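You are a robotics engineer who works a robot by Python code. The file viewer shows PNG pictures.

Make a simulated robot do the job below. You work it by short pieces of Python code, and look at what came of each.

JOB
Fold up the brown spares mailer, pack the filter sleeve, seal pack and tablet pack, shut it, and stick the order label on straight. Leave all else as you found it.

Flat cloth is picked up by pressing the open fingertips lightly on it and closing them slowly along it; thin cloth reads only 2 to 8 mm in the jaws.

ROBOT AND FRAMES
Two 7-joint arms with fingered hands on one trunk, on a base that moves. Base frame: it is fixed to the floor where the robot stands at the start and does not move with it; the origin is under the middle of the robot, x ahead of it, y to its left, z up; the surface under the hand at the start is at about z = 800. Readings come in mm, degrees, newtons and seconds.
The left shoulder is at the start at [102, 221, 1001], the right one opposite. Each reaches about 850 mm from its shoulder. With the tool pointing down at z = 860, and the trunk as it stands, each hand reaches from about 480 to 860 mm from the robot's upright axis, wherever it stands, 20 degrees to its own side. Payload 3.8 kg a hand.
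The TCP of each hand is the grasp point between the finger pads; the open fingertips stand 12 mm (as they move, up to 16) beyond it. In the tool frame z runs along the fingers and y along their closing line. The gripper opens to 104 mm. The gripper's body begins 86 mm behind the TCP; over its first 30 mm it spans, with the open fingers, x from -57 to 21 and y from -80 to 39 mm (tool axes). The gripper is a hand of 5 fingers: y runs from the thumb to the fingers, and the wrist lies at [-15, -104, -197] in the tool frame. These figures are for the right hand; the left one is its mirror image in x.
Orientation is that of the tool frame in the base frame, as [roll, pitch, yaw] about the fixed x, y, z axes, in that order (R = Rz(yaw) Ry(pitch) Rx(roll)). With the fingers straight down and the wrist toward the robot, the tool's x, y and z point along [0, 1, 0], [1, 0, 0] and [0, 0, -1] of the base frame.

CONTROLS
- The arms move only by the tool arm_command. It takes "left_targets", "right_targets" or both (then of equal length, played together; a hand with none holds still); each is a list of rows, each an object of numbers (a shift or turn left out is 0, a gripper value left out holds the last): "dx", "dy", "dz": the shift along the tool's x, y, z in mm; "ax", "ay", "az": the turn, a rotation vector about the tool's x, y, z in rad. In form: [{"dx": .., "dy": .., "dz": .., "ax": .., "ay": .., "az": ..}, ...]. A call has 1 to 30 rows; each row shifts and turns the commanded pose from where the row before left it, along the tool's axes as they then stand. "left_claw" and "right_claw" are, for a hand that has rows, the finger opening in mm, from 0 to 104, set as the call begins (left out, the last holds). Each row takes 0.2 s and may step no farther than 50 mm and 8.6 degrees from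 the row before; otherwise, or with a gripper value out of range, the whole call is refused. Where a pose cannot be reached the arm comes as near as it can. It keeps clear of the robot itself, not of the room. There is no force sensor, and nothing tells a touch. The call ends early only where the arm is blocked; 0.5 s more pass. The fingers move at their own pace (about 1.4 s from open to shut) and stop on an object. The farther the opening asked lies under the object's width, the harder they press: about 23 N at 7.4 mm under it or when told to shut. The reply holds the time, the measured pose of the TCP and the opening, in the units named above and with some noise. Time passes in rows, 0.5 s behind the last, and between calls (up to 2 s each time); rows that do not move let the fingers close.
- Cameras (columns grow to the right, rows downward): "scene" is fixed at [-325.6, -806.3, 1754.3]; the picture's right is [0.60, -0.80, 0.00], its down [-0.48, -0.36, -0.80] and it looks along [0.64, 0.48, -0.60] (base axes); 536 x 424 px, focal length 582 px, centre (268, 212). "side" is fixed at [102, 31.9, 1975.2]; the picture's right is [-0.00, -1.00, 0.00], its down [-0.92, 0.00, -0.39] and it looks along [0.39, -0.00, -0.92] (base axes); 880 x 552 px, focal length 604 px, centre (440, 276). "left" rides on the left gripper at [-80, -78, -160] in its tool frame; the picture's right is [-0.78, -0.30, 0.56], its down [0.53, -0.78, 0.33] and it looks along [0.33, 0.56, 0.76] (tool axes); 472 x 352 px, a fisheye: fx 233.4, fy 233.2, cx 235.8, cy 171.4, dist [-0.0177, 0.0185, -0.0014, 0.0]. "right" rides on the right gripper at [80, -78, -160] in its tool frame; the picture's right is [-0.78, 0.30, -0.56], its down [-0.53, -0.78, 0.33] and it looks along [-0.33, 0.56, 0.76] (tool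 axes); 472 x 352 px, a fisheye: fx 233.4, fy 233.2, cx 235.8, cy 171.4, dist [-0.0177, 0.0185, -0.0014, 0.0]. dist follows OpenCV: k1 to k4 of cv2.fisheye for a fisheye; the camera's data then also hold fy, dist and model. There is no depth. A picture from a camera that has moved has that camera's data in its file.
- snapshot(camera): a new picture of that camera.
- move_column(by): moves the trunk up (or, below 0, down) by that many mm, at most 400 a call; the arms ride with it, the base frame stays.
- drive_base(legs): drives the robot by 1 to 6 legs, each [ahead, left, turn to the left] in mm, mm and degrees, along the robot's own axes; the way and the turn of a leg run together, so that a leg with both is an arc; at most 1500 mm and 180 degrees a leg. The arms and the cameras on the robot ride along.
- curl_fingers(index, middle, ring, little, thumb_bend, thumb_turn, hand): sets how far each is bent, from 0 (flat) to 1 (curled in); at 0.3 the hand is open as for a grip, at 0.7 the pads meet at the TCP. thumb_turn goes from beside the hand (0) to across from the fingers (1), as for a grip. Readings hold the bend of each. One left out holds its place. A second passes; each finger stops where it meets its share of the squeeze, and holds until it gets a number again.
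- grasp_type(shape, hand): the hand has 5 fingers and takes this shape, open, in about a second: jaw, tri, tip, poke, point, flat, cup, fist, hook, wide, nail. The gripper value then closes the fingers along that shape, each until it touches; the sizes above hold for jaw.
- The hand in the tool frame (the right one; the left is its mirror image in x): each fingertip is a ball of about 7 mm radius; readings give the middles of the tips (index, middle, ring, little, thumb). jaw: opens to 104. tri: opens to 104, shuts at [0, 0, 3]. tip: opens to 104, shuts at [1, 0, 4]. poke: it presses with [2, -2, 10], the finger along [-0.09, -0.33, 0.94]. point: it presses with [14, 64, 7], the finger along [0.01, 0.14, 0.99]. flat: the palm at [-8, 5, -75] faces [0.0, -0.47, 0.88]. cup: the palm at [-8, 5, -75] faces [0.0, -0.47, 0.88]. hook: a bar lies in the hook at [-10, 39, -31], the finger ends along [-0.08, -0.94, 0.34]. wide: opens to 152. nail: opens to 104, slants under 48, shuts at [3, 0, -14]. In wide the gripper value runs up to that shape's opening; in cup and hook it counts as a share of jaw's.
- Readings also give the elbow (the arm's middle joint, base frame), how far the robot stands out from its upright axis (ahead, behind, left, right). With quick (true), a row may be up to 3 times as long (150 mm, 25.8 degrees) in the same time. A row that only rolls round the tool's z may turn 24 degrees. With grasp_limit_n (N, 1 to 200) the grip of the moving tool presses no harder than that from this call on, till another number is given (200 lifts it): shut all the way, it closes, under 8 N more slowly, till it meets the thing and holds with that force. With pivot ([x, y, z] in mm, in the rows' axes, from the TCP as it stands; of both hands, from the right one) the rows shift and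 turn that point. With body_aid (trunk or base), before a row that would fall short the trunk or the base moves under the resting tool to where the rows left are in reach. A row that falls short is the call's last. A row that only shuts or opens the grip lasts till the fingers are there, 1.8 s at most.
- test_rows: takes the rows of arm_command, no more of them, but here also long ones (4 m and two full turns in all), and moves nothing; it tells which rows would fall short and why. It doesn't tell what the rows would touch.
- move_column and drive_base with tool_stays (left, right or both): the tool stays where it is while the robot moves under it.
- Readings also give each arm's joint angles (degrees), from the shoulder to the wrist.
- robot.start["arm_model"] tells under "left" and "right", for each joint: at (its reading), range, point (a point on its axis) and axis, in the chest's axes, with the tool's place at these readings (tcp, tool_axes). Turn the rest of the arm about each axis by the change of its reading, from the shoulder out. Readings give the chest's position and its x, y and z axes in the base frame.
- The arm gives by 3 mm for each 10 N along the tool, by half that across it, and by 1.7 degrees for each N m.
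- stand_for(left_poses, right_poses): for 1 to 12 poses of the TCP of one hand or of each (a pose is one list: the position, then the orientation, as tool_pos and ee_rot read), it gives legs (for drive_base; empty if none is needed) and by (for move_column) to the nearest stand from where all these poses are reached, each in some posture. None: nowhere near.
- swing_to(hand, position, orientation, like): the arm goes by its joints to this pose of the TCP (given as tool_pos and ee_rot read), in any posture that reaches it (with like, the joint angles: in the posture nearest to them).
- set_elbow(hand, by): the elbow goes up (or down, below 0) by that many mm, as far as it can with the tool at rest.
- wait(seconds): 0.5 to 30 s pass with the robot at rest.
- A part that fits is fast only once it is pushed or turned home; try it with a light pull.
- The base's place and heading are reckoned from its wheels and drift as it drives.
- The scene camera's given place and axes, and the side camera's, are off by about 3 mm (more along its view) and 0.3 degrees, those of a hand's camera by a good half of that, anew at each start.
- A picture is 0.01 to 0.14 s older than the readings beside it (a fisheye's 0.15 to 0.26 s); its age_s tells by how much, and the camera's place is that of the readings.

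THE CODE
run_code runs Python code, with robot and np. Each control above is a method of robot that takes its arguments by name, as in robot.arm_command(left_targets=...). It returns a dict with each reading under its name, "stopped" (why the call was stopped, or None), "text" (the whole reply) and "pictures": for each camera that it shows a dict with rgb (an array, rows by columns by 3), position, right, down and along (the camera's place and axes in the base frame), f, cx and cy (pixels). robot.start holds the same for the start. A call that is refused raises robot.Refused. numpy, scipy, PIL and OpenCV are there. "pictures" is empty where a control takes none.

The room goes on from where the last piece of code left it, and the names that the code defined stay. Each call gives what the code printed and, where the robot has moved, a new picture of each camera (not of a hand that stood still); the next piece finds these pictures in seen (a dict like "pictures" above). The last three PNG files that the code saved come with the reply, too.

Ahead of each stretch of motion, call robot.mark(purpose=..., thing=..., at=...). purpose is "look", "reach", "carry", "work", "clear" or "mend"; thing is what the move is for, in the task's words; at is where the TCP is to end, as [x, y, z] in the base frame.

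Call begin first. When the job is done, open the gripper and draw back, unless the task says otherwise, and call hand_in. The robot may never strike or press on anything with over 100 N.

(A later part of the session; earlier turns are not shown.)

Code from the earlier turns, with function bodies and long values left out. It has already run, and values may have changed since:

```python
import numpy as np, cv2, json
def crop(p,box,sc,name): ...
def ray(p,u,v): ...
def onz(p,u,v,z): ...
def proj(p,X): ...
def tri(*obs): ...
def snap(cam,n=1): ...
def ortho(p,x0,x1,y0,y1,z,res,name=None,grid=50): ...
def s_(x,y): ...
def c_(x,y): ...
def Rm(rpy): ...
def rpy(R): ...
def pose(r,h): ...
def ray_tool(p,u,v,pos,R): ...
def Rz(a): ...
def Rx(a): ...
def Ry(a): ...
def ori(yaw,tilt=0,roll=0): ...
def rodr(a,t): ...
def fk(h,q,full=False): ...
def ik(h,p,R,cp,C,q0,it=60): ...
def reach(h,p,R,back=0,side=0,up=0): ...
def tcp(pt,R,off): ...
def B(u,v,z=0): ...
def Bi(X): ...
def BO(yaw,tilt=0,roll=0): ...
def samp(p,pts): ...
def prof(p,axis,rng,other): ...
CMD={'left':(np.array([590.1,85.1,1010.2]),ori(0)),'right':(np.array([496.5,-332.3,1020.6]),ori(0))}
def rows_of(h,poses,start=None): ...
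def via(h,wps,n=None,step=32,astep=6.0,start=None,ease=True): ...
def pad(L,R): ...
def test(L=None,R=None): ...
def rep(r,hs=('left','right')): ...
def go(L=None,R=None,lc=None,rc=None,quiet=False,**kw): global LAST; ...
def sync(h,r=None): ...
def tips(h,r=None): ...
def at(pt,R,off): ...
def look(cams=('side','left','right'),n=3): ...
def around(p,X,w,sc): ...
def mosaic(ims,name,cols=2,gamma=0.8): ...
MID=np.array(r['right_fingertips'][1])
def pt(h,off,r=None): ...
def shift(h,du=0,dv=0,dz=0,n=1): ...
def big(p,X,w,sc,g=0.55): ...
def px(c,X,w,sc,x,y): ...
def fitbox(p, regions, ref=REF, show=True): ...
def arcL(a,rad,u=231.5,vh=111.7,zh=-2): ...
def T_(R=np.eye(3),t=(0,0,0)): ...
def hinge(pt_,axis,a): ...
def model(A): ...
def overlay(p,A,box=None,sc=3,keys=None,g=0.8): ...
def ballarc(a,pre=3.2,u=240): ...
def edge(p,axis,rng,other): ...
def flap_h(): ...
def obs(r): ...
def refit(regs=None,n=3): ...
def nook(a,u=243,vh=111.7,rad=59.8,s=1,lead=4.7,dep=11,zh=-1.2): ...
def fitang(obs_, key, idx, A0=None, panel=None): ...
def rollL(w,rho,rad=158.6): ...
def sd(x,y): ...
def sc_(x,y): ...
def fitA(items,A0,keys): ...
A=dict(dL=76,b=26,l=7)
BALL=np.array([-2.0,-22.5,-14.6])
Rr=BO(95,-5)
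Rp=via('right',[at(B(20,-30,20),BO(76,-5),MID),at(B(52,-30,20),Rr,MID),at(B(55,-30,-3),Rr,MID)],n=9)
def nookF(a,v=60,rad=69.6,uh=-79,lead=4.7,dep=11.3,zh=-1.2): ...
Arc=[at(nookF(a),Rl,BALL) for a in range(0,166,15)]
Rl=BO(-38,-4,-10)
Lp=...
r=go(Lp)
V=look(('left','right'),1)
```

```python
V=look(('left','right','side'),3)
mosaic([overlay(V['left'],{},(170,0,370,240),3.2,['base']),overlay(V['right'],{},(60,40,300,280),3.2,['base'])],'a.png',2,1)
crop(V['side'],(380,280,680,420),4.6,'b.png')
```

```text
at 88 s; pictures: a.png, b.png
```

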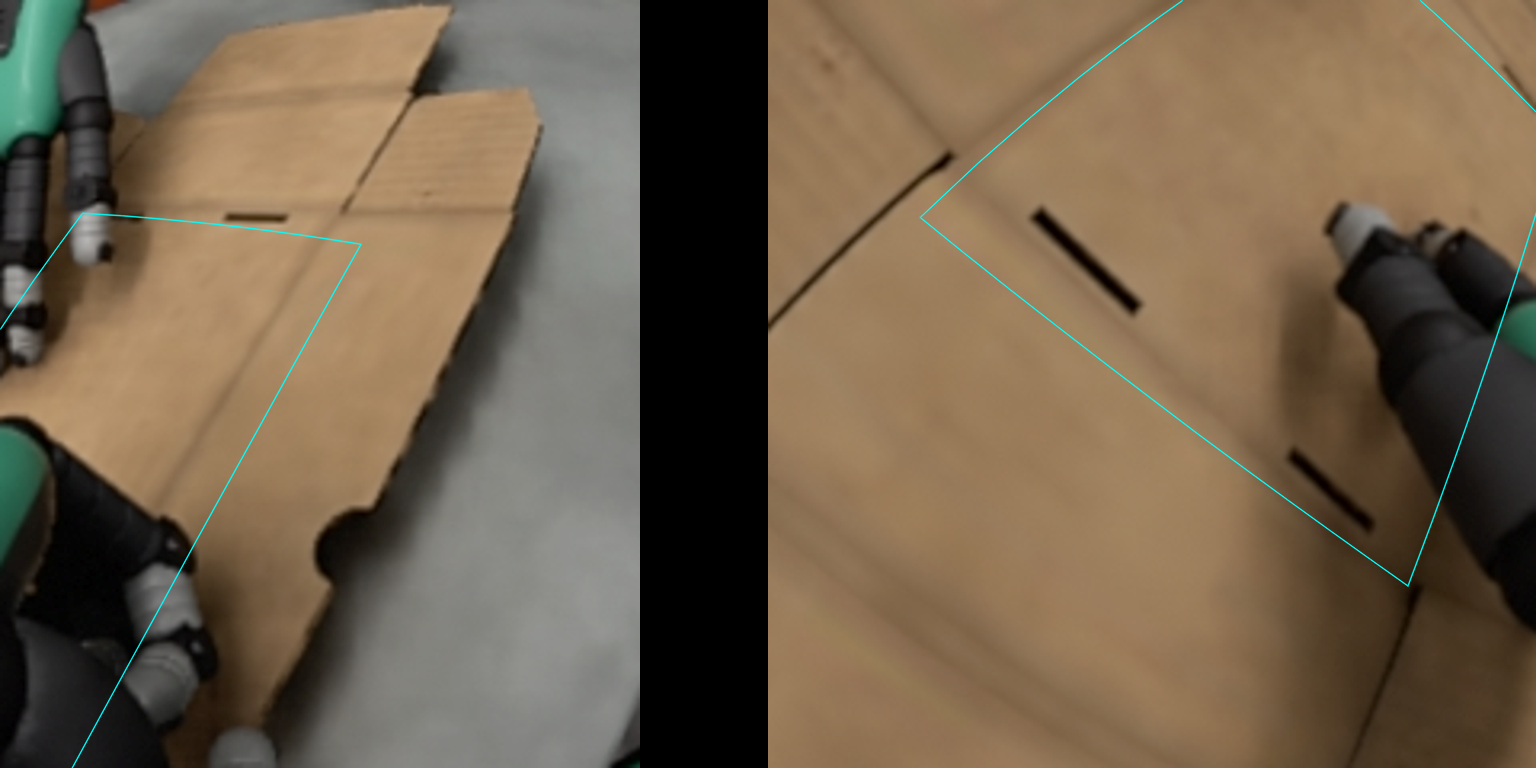

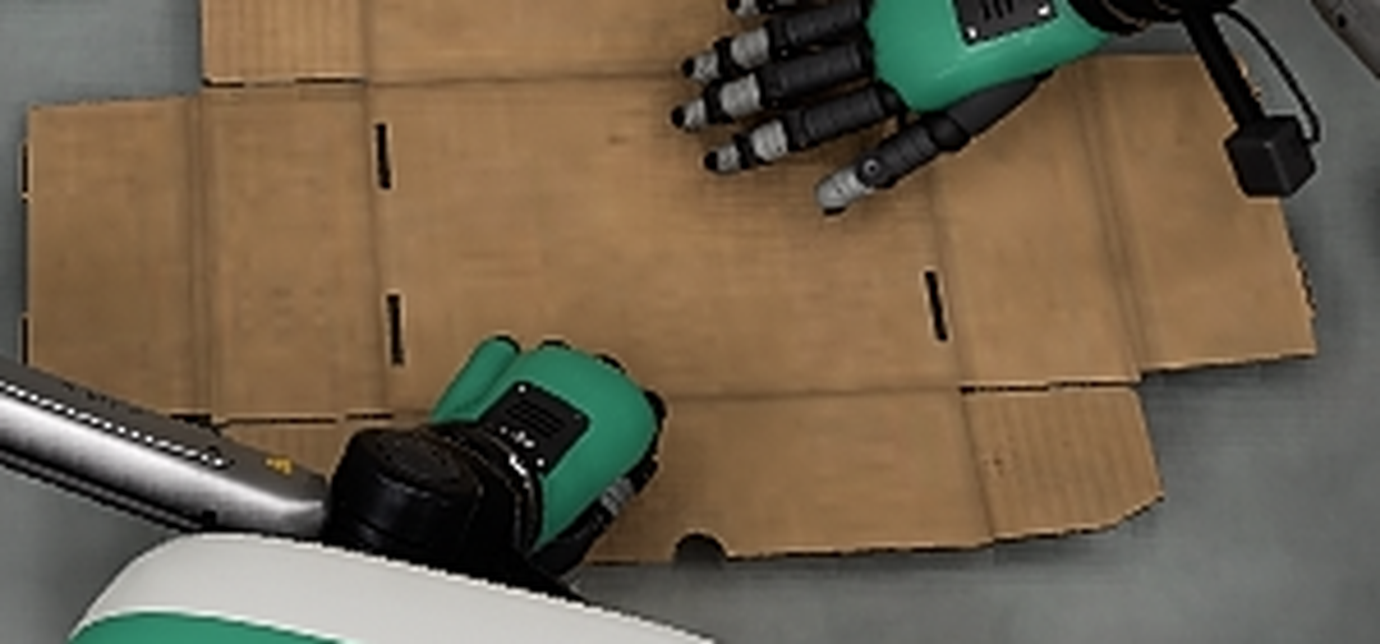

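```python
l_=lambda x,y:(V['left'],170+x/3.2,y/3.2);r_=lambda x,y:(V['right'],60+(x-768)/3.2,40+y/3.2);s2=lambda x,y:(V['side'],380+x/4.6,280+y/4.6)
for nm,o in dict(corner=(l_(343,212),r_(953,155),s2(961,390)),slot=(l_(256,218),r_(1086,261),s2(936,306)),wall=(l_(515,213),s2(993,543)),eartip=(l_(528,90),s2(1162,495))).items():
    X,e=tri(*o);print(nm,Bi(X),e)
print(Bi(onz(*r_(1418,588),800)),Bi(onz(*s2(368,82),800)),tips('right')[:3])
```

```text
corner [ -78.1 -118.7   21.7] [1.5, 1.5, 0.3]
slot [ -39.4 -115.1   16.3] [1.0, 1.1, 0.4]
wall [-146.6 -117.7   36.9] [0.6, 0.6]
eartip [-131.  -191.9   32.9] [0.8, 0.8]
[  82.6 -121.7    0. ] [ 85.9 119.9   0. ] [[ 32.4 -32.7  17.2]
 [ 56.4 -21.7  11.3]
 [ 77.6 -28.   17.1]]
at 88 s; pictures: none, as the robot has not moved
```

```python
robot.mark(purpose='mend',thing='mailer base (tipped up; press it down)',at=CMD['right'][0].tolist())
pm=Bi(CMD['right'][0]+CMD['right'][1]@MID);print(pm)
Rp=[at(B(pm[0],pm[1],z),BO(94.5,-5,ro),MID) for z,ro in ((-3,-5),(-3,-10),(-3.5,-15),(-4,-19),(-4,-20),(-4,-20))]
Lp=[at(nookF(a,rad=69.3,dep=11,uh=uh),Rl,BALL) for a,uh in ((35,-79),(35,-79),(35.5,-78.5),(36,-77.5),(37,-76.5),(38,-75.5))]
r=go(Lp,Rp);print(tips('left')[4],r['left_fingertips'][4],tips('right'))
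V=look(('left','right','side'),1);A['f']=38
mosaic([overlay(V['left'],A,None,1.5),overlay(V['right'],A,None,1.5)],'a.png',2,1)
```

```text
[ 51.4 -23.4  -3. ]
t 89.6 stopped: None
  left box [-123.5   48.5   33.1] err [-4.7  1.8 -2.3] rot err [ 0.  -0.1 -0.3] w 17.8 q [130  24 -99 134  71 -61  88] elb [ 362  311 1101]
  right box [  57.8 -127.3   -6. ] err [0.6 3.4 9.6] rot err [ 3.1 -0.1 -0.8] w 0.0 q [-33 108  43 106 132 -51 -91] elb [ 201 -493 1053]
[-145.2   63.5   47.5] [-3.8, -27.3, -12.1] [[ 33.2 -30.   11.6]
 [ 54.9 -22.1  10.6]
 [ 74.1 -26.5  24.7]
 [ 91.5 -47.3  44.4]
 [  0.  -72.4  21.8]]
at 90 s; pictures: scene, right, left, side, a.png
```

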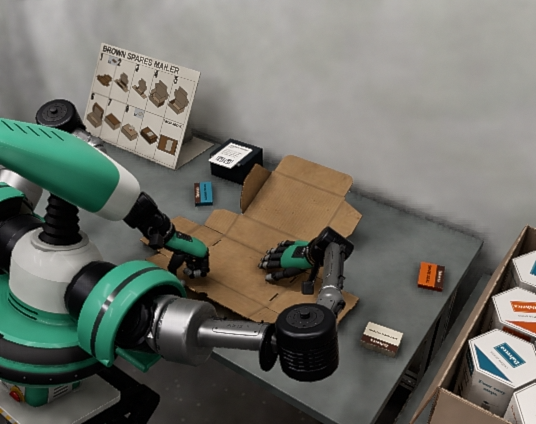

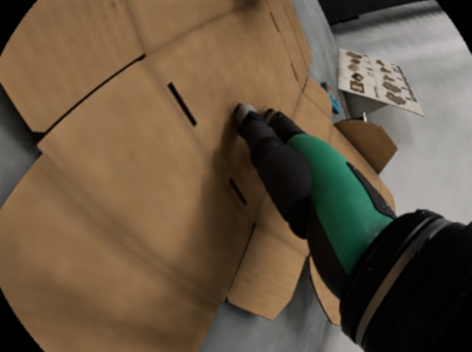

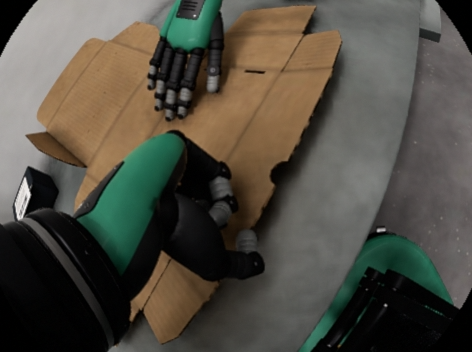

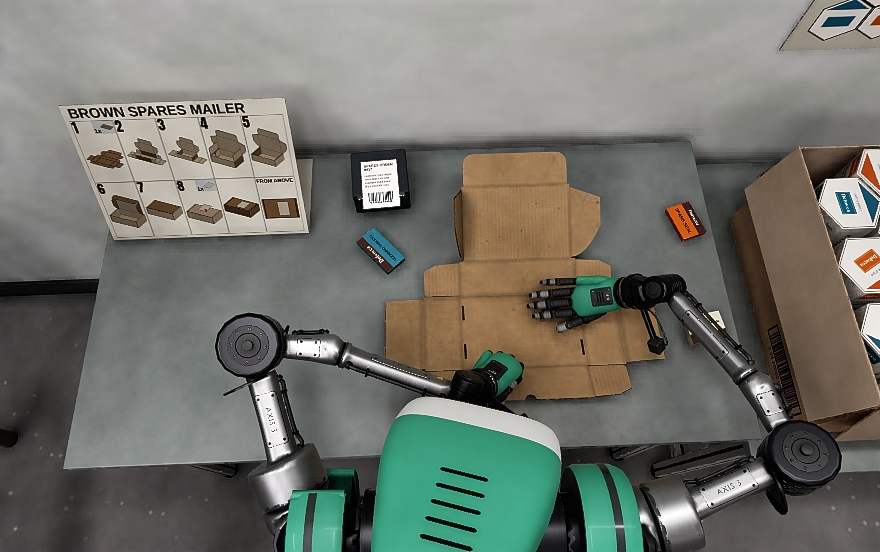

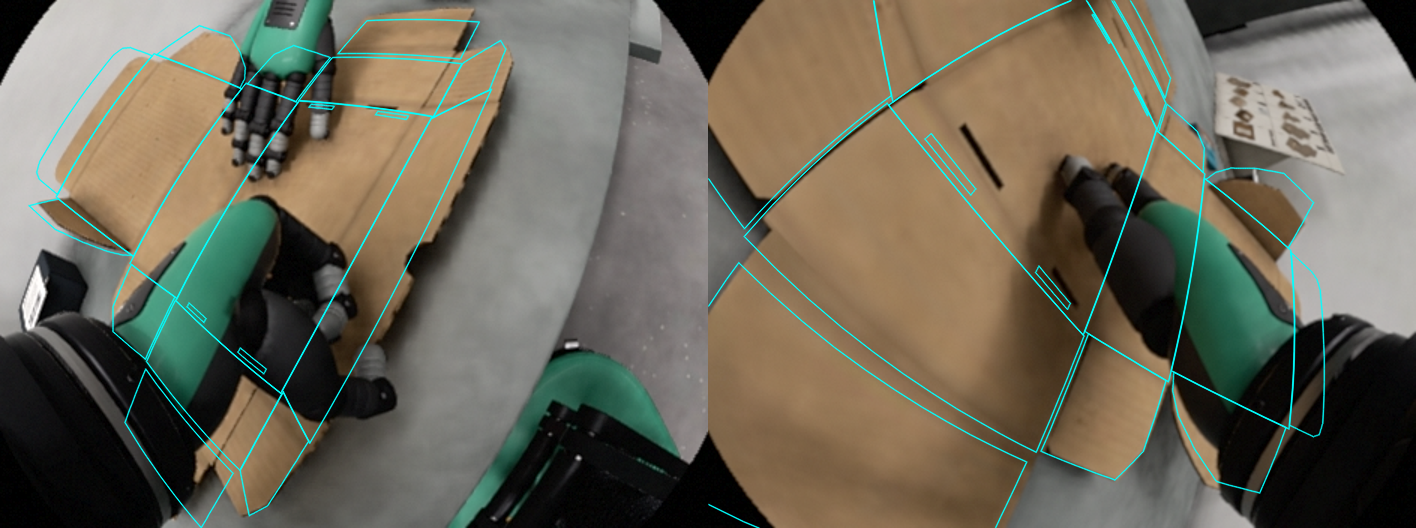

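```python
V=look(('left','right','side'),3)
mosaic([overlay(V['left'],{},(170,0,370,240),3.2,['base']),overlay(V['right'],{},(0,0,300,240),3.2,['base'])],'a.png',2,1)
crop(V['left'],(100,220,300,352),5,'b.png')
```

```text
at 90 s; pictures: a.png, b.png
```

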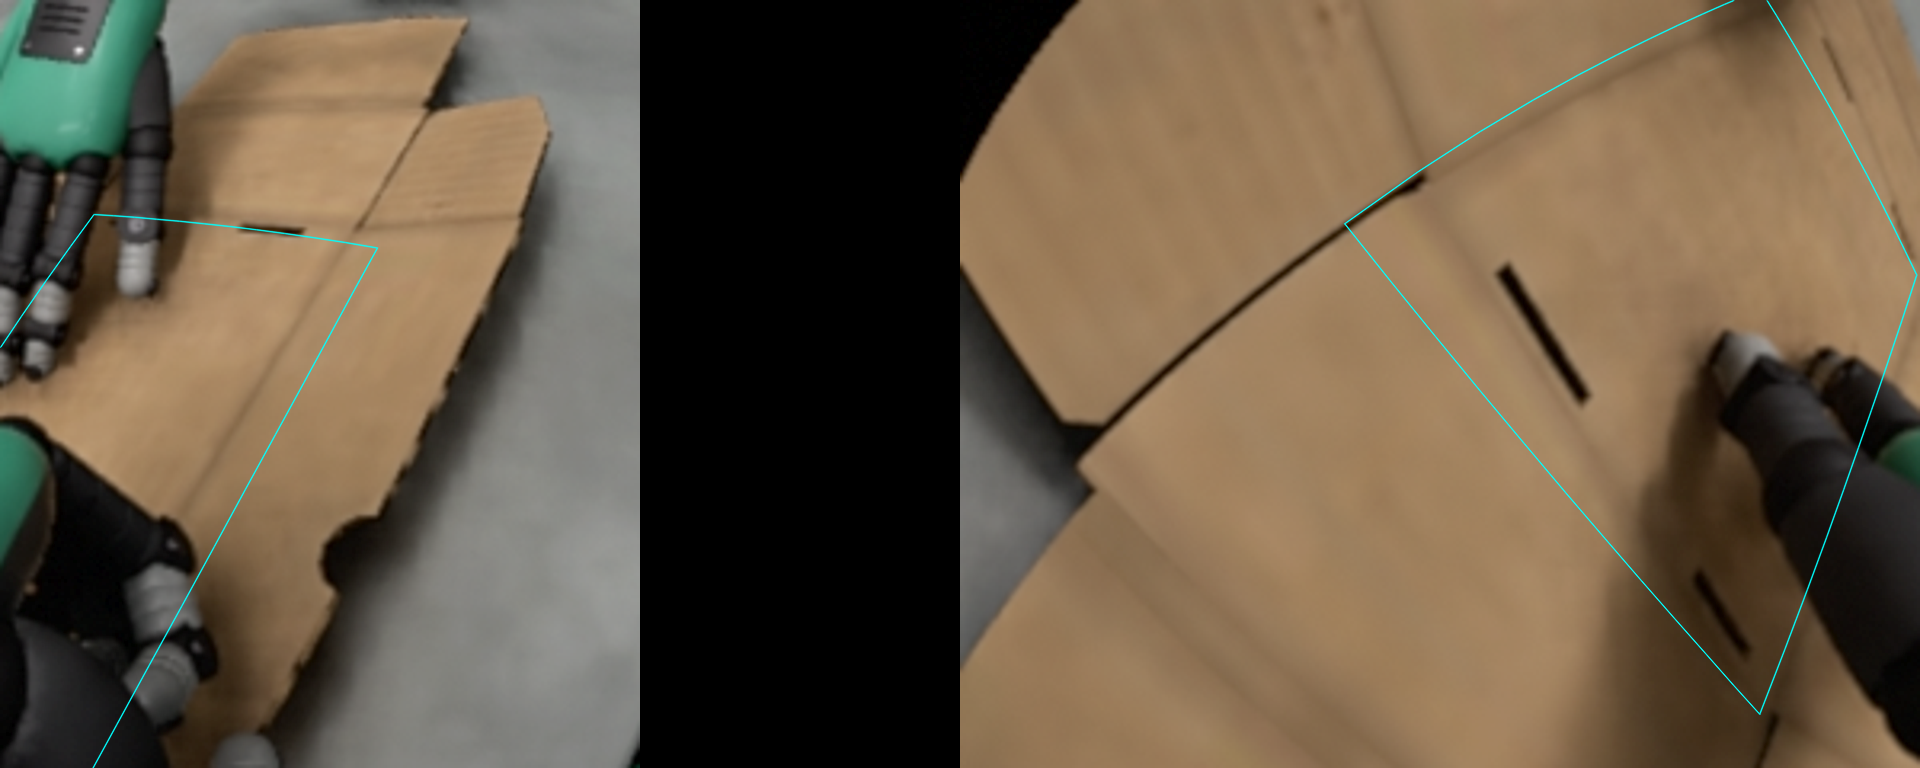

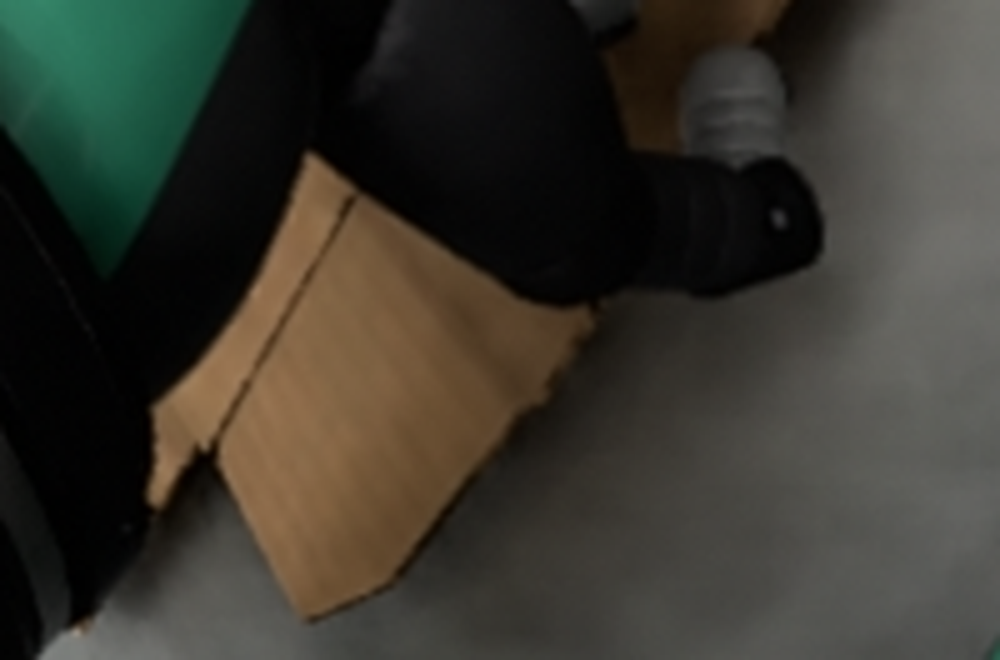

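```python
l_=lambda x,y:(V['left'],170+x/3.2,y/3.2);r_=lambda x,y:(V['right'],(x-960)/3.2,y/3.2)
for nm,o in dict(corner=(l_(356,231),r_(1426,177)),slot=(l_(271,230),r_(1544,333)),eartip0=(l_(430,113),r_(1107,425))).items():
    X,e=tri(*o);print(nm,Bi(X),e)
for z in (34,37,40): print(Bi(onz(*l_(521,217),800+z)))
print(Bi(onz(*r_(1775,716),800)))
crop(V['side'],(380,280,680,420),4.6,'b.png')
```

```text
corner [ -76.6 -115.6   16.5] [1.1, 1.1]
slot [ -38.6 -112.9   13.2] [1.2, 1.2]
eartip0 [ -80.2 -186.4   19.6] [2.5, 2.5]
[-141.6 -120.2   34. ]
[-142.7 -117.3   37. ]
[-143.9 -114.4   40. ]
[  86.  -119.4    0. ]
at 90 s; pictures: b.png
```

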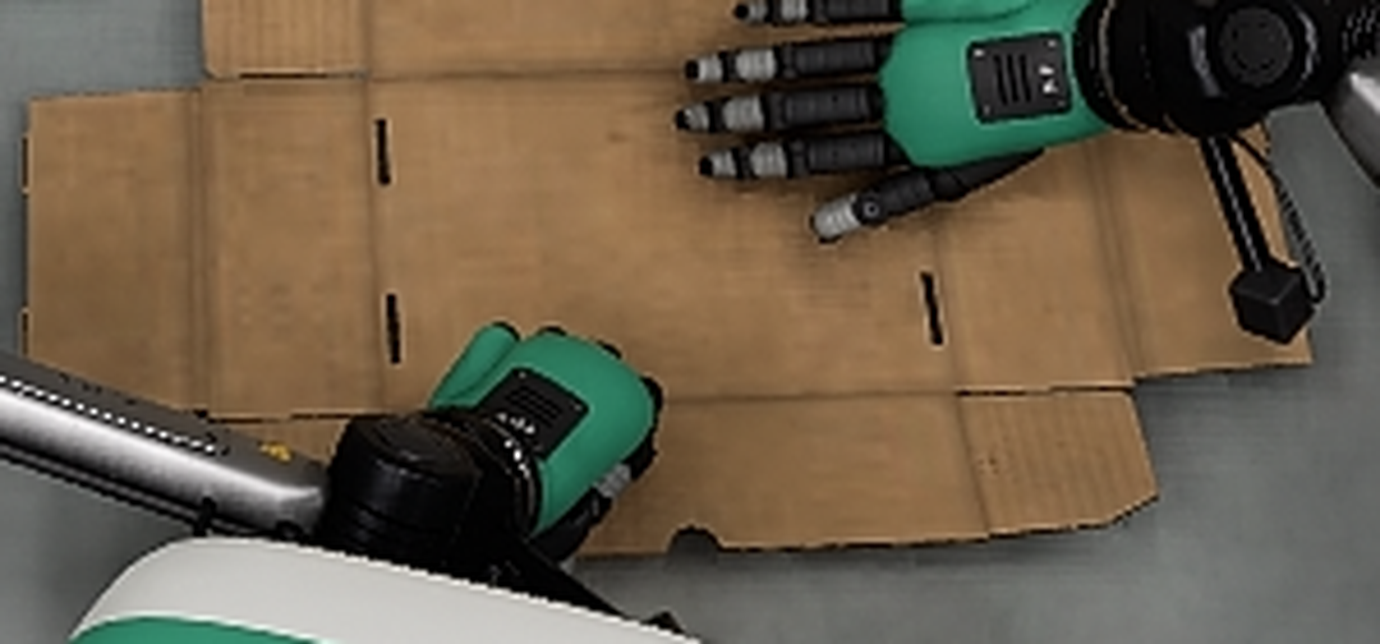

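```python
robot.mark(purpose='work',thing='mailer front wall (fold up)',at=at(nookF(54,rad=69,dep=11,uh=-74),Rl,BALL)[0].tolist())
Lp=[at(nookF(a,rad=69.3,dep=11,uh=uh),Rl,BALL) for a,uh in ((41,-75.3),(44,-75),(47,-74.7),(50,-74.3),(54,-74))]
r=go(Lp);rep(r,['right']);print(tips('left')[4],r['left_fingertips'][4],tips('right'))
V=look(('left','right','side'),1);A['f']=54
mosaic([overlay(V['left'],A,None,1.5),overlay(V['right'],A,None,1.5)],'a.png',2,1)
```

```text
t 91.1 stopped: None
  left box [-106.2   48.5   46.8] err [-2.7  1.9 -2.2] rot err [ 0.  -0.1 -0.3] w 17.0 q [131  25 -98 131  75 -61  83] elb [ 359  318 1101]
t 91.1 stopped: None
  right box [  58.5 -129.3   -6.7] err [1.4 1.4 8.9] rot err [ 2.7 -0.1 -1.1] w 0.0 q [-33 108  43 107 131 -51 -90] elb [ 199 -494 1053]
[-126.6   62.5   62.2] [-3.9, -25.7, -13.2] [[ 32.6 -32.9  10.4]
 [ 55.8 -23.4   8.9]
 [ 75.4 -28.4  23.3]
 [ 92.7 -49.2  43.1]
 [  1.  -73.9  20.8]]
at 91 s; pictures: scene, left, side, a.png
```

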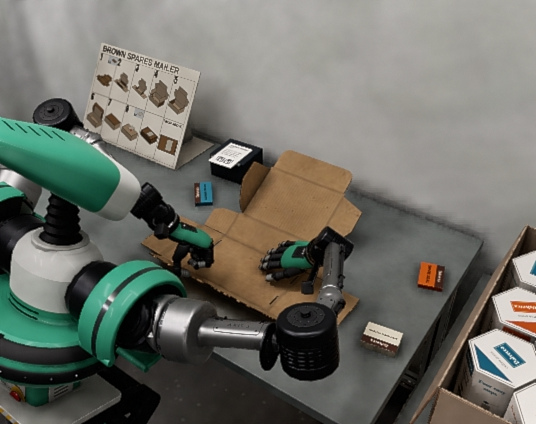

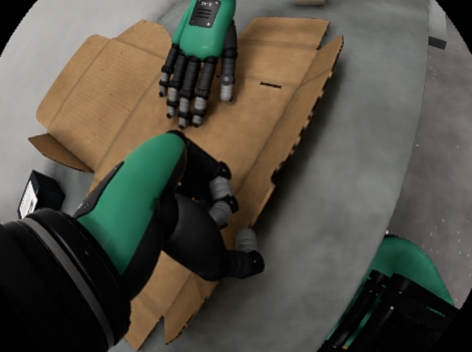

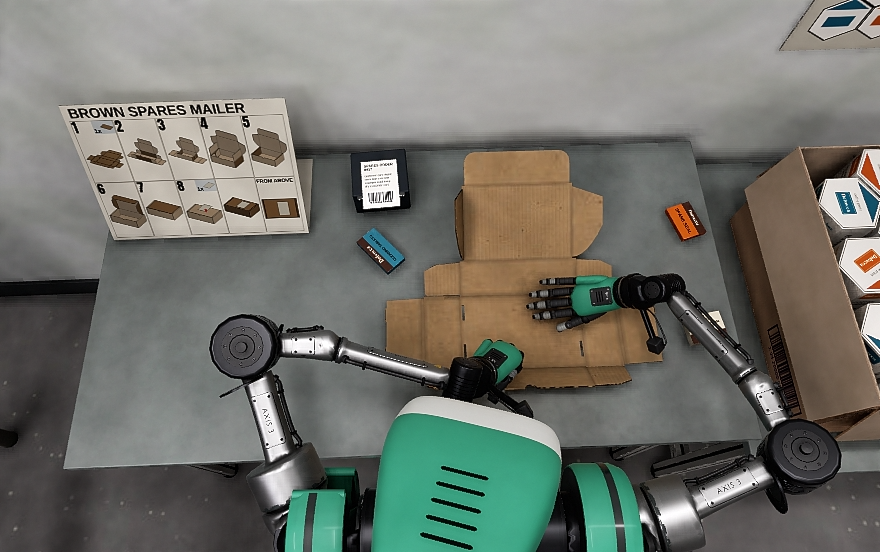

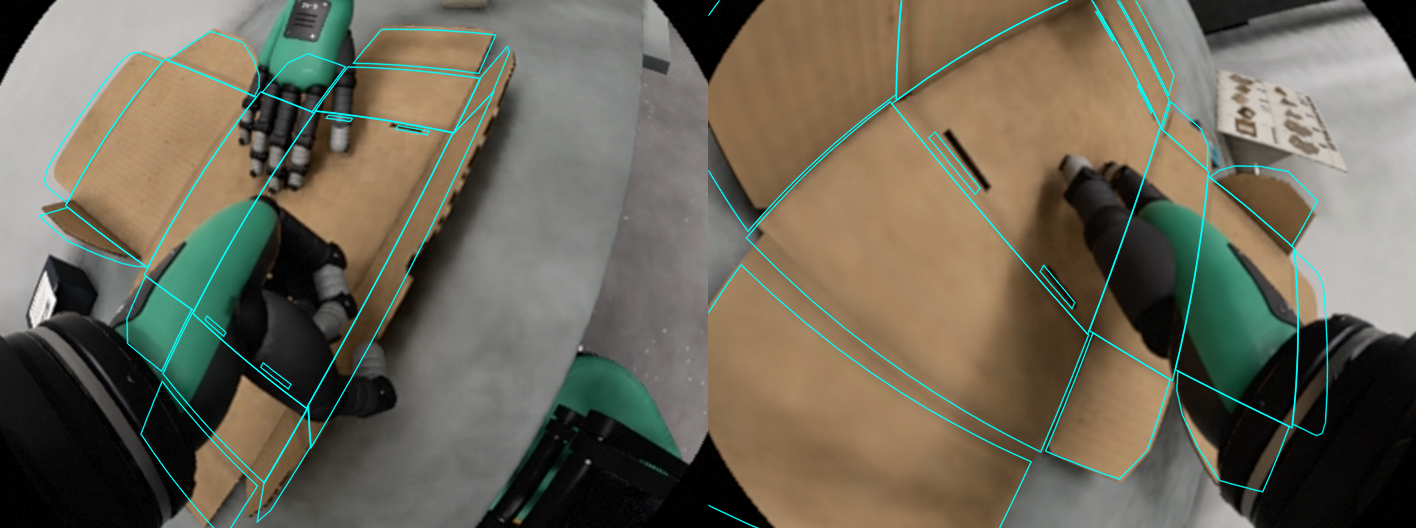

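```python
robot.mark(purpose='work',thing='mailer front wall (fold up)',at=at(nookF(112,rad=66.5,dep=11,uh=-73),Rl,BALL)[0].tolist())
Lp=[at(nookF(a,rad=rad,dep=11,uh=-73.5),Rl,BALL) for a,rad in ((60,68.8),(67,68.5),(75,68),(84,67.6),(93,67.2),(102,66.8),(110,66.5),(114,66.3))]
r=go(Lp);rep(r,['right']);print(tips('left')[4],r['left_fingertips'][4],tips('right'))
V=look(('left','right','side'),1);refit([(20,64,108,126),(-70,70,265,285),(60,90,130,280),(-90,-70,215,280),(-70,-30,-285,-265)]);A['f']=110
mosaic([overlay(V['left'],A,None,1.5),overlay(V['right'],A,None,1.5)],'a.png',2,1)
```

```text
t 93.2 stopped: None
  left box [-36.4  47.3  55. ] err [-0.8  0.9  0.5] rot err [-0.1 -0.1 -0.1] w 14.8 q [128  27 -98 120  79 -58  69] elb [ 359  329 1091]
t 93.2 stopped: None
  right box [  57.7 -128.8   -9.7] err [0.6 1.9 5.9] rot err [ 2.5  0.1 -0.7] w 0.0 q [-33 108  43 106 131 -51 -91] elb [ 203 -492 1055]
[-55.   61.3  72.6] [-3.3, -24.4, -15.7] [[ 32.1 -31.6   4.7]
 [ 53.9 -21.3   6.2]
 [ 73.9 -27.7  19.9]
 [ 91.5 -48.2  39.7]
 [ -0.1 -73.7  17.8]]
box fit [474.39, -134.47, 1.02] rms 0.71
at 93 s; pictures: scene, left, side, a.png
```

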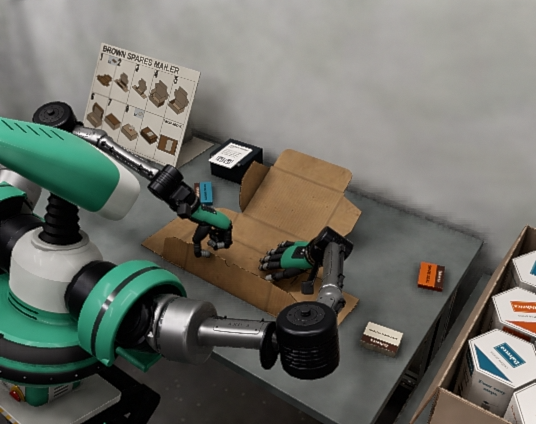

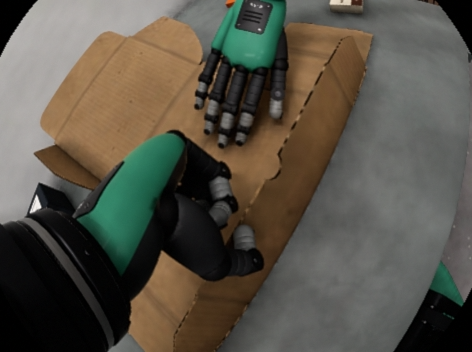

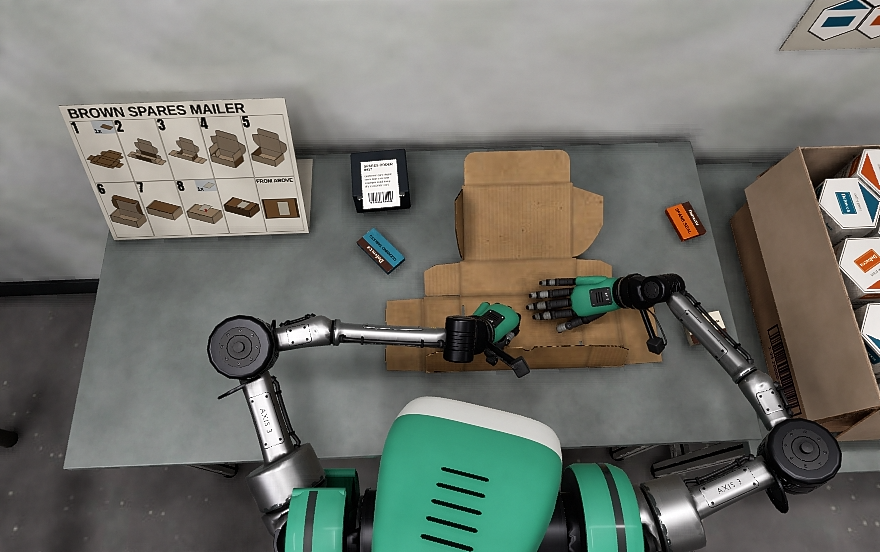

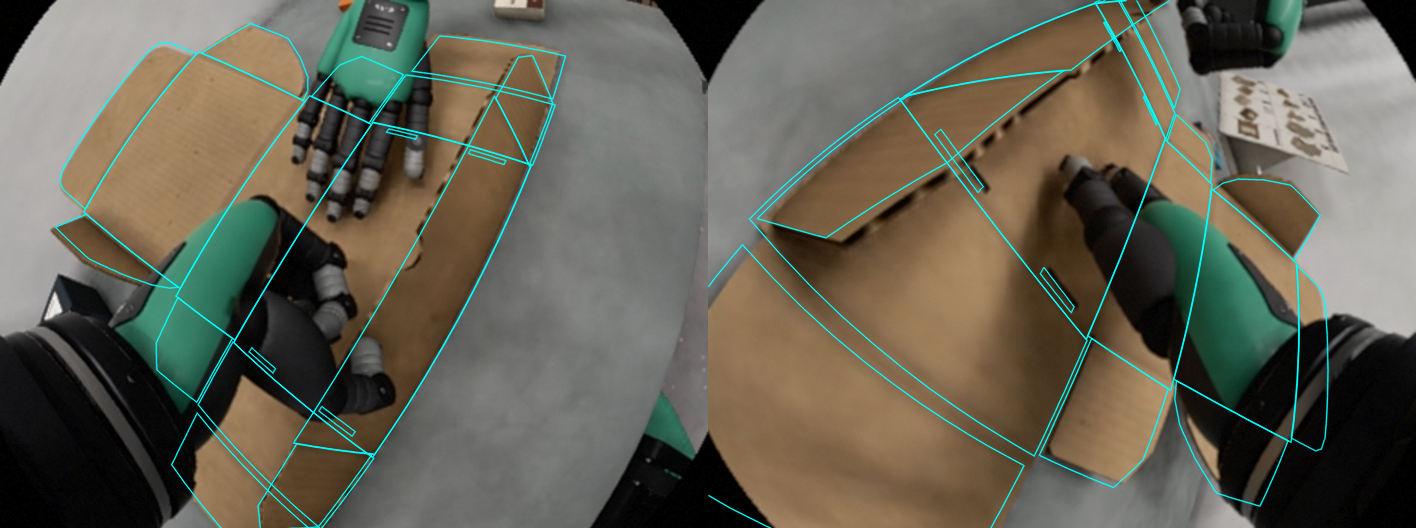

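```python
pm=Bi(CMD['right'][0]+CMD['right'][1]@MID);pb=Bi(CMD['left'][0]+CMD['left'][1]@BALL);print(pm,pb)
Rl=CMD['left'][1]
Rp=[at(B(pm[0],pm[1],z),BO(yw,-5,ro),MID) for z,ro,yw in ((-3.5,-15,97.5),(-3,-9,98),(-2.5,-3,98.5),(-2,2,99),(-2,3,99))]
Lp=[at(nookF(a,v=pb[1],rad=rad,dep=11),Rl,BALL) for a,rad in ((119,66),(125,65.5),(133,65),(142,64.5),(151,64),(159,64),(165,64),(167,64))]
robot.mark(purpose='work',thing='mailer front wall (crease it so it stays up)',at=Lp[-1][0].tolist())
r=go(Lp,Rp);print(tips('left')[4],r['left_fingertips'][4],tips('right'))
V=look(('left','right'),1);A['f']=167;tiles=[overlay(V['left'],A,None,1.5),overlay(V['right'],A,None,1.5)]
Lp=[at(nookF(a,v=pb[1],rad=rad,dep=11),Rl,BALL) for a,rad in ((158,64),(142,64.5),(124,65),(106,66),(90,68),(78,76),(74,92))]
robot.mark(purpose='clear',thing='mailer front wall',at=Lp[-1][0].tolist())
r=go(Lp)
V=look(('left','right','side'),2);A['f']=85;tiles+=[overlay(V['left'],A,None,1.5),overlay(V['right'],A,None,1.5)]
mosaic(tiles,'a.png',2,1)
```

```text
[ 47.6 -21.9  -4. ] [-59.6  56.6  70.8]
t 95.3 stopped: None
  left box [-10.7  46.3  27.2] err [-6.3  2.4 18.3] rot err [-0.4 -0.4 -0.1] w 11.5 q [ 125   26 -102  114   77  -54   65] elb [ 367  327 1070]
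  right box [  51.1 -126.3   -3.8] err [-2.7  3.1  7.1] rot err [ 1.5 -0.5 -0.8] w 95.9 q [-40 125  45  88 144 -70 -87] elb [ 269 -448 1083]
[-30.   57.   47.7] [-5.8, -23.2, -18.4] [[ 24.6 -33.1  13.2]
 [ 49.1 -18.2   8.4]
 [ 70.8 -22.8  12.7]
 [ 95.8 -41.2  25.3]
 [  4.5 -71.9  40.9]]
t 97.2 stopped: None
  left box [-92.5  43.9  81.7] err [ 0.4  0.2 -0. ] rot err [ 0.3 -0.1  0. ] w 14.0 q [133  27 -94 127  82 -62  77] elb [ 351  325 1113]
at 97 s; pictures: scene, right, left, side, a.png
```

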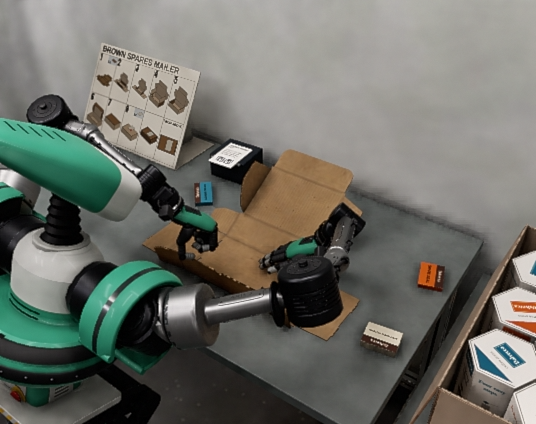

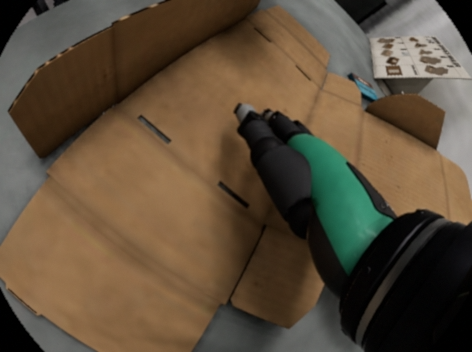

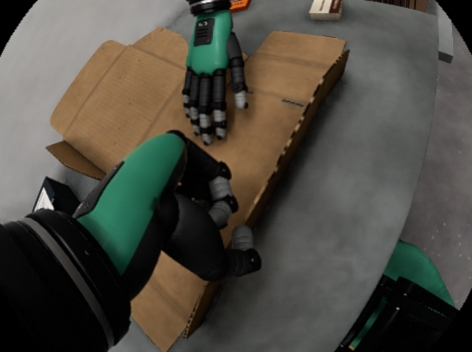

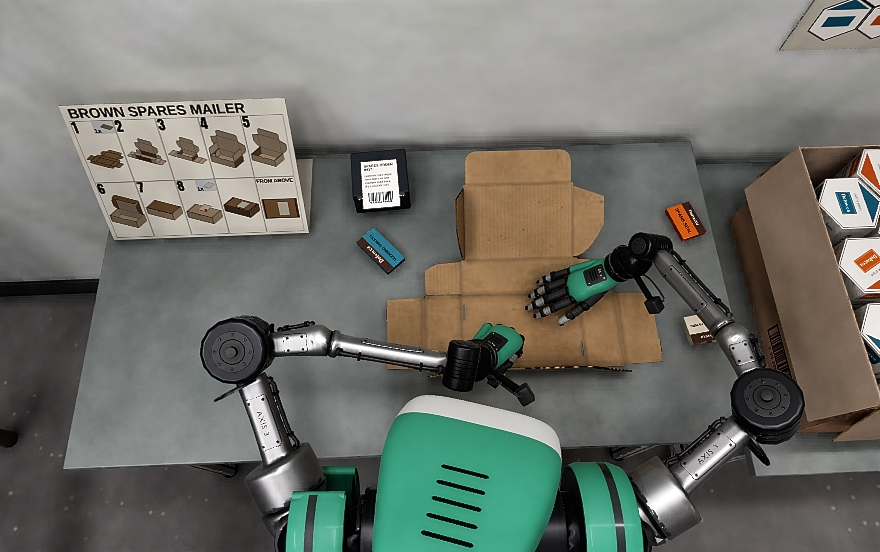

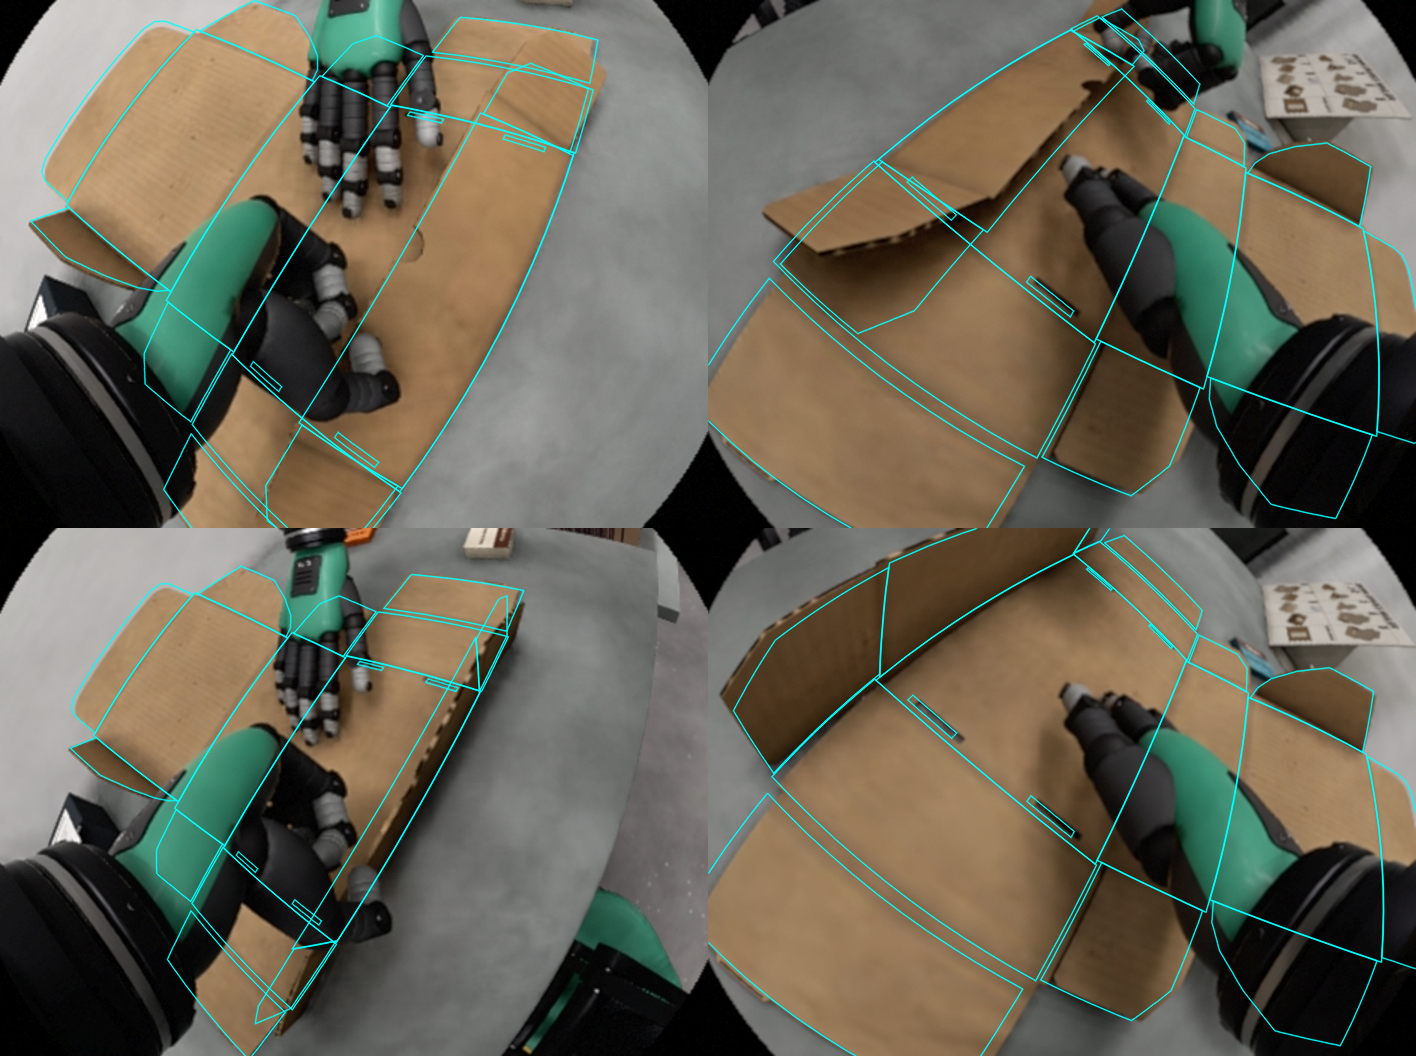

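```python
V=look(('left','right','side','scene'),4)
refit([(20,64,108,126),(20,64,-126,-108),(-64,-20,-126,-108),(-70,70,265,285),(60,90,210,280),(-90,-70,215,280),(-70,30,-285,-265)])
A['f']=76
mosaic([overlay(V['left'],A,(150,0,400,352),2),overlay(V['right'],A,(0,0,330,352),2),overlay(V['side'],A,(370,250,680,400),2.2),overlay(V['scene'],A,(130,180,370,350),2.8)],'a.png',2,1)
```

```text
box fit [474.22, -136.03, 0.74] rms 0.74
at 97 s; pictures: a.png
```

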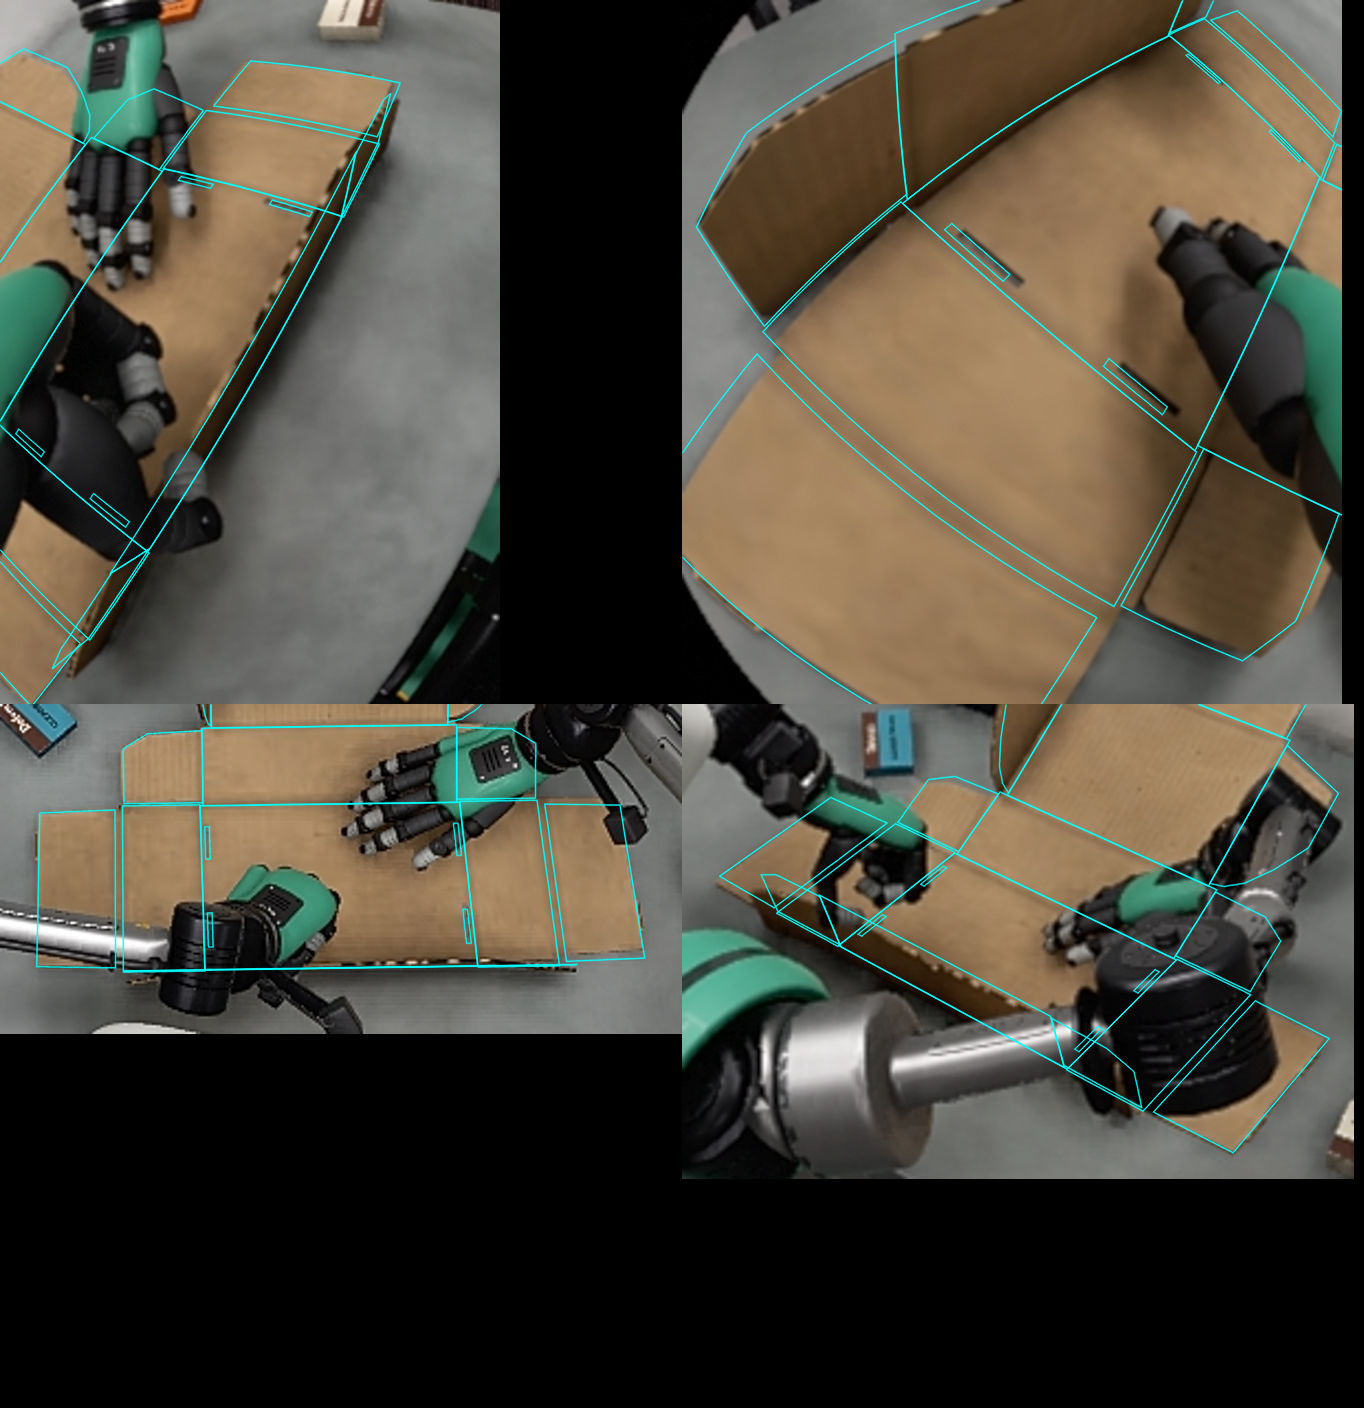

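```python
A.update(f=77,efL=-9,efR=-8)
def two(th,ix,TH_,IX_,tilt=0,roll=0):
    # pose that puts the thumb tip at th, with the index toward ix (box frame)
    d=np.array(ix)-np.array(th);yaw=np.degrees(np.arctan2(d[1],d[0]));R=BO(yaw,tilt,roll);return at(B(*th),R,TH_)
def earpath(phis,TH_,IX_,s=1,u0=-87.5,r=57,z=48,ui=-80):
    D=abs(IX_[1]-TH_[1]);out=[]
    for ph in phis:
        a=np.radians(ph);e=np.array([np.sin(a),np.cos(a)]);n=np.array([-np.cos(a),np.sin(a)])
        t=np.array([u0,120.3])+r*e+9.7*n;du=ui+max(0,ph-70)*0.12-t[0];dv=-np.sqrt(D*D-du*du)
        zz=z+5*np.sin(a);out.append(two((t[0],s*t[1],zz),(t[0]+du,s*(t[1]+dv),zz),TH_,IX_))
    return out
TH0=np.array([-1.5,-43,-6]);IX0=np.array([-1.5,43,-6])
st=two((-116,175,100),(-76,99,100),TH0,IX0)
Lp=via('left',[st],n=8)
E=earpath([0,12,24,36,48,60,74,88,102,115],TH0,IX0)
r=test(Lp+[two((-116,175,48),(-76,99,48),TH0,IX0)]+E)
if 'every row is in reach' in r['text']:
    robot.mark(purpose='reach',thing='mailer front ear, left',at=two((-116,175,48),(-76,99,48),TH0,IX0)[0].tolist())
    r=go(Lp,lc=72);print(r['left_fingertips'],tips('left'))
    V=look(('left',),2);mosaic([overlay(V['left'],A,None,2)],'a.png',1,1)
```

```text
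every row is in reach
left fingertips at the last pose, as now bent (base frame): [[426.0, -54.0, 889.0], [432.0, -70.0, 893.0], [448.0, -75.0, 901.0], [458.0, -80.0, 908.0], [432.0, -48.0, 861.0]]
t 99.4 stopped: None
  left box [-93.5 138.2  93.4] err [ 1.1  0.5 -0.6] rot err [ 0.  -0.1 -0.2] w 72.2 q [130  50 -92 137  93 -57  31] elb [ 298  424 1078]
[[-0.3, 42.9, 4.6], [8.7, -3.7, -47.4], [25.3, -6.8, -54.1], [35.8, -8.4, -62.1], [0.4, -43.9, 2.0]] [[ -74.   100.    88.8]
 [ -87.6  145.4  140.8]
 [ -74.3  155.8  147.5]
 [ -65.8  162.1  155.6]
 [-113.5  177.3   91.4]]
at 99 s; pictures: scene, left, side, a.png
```

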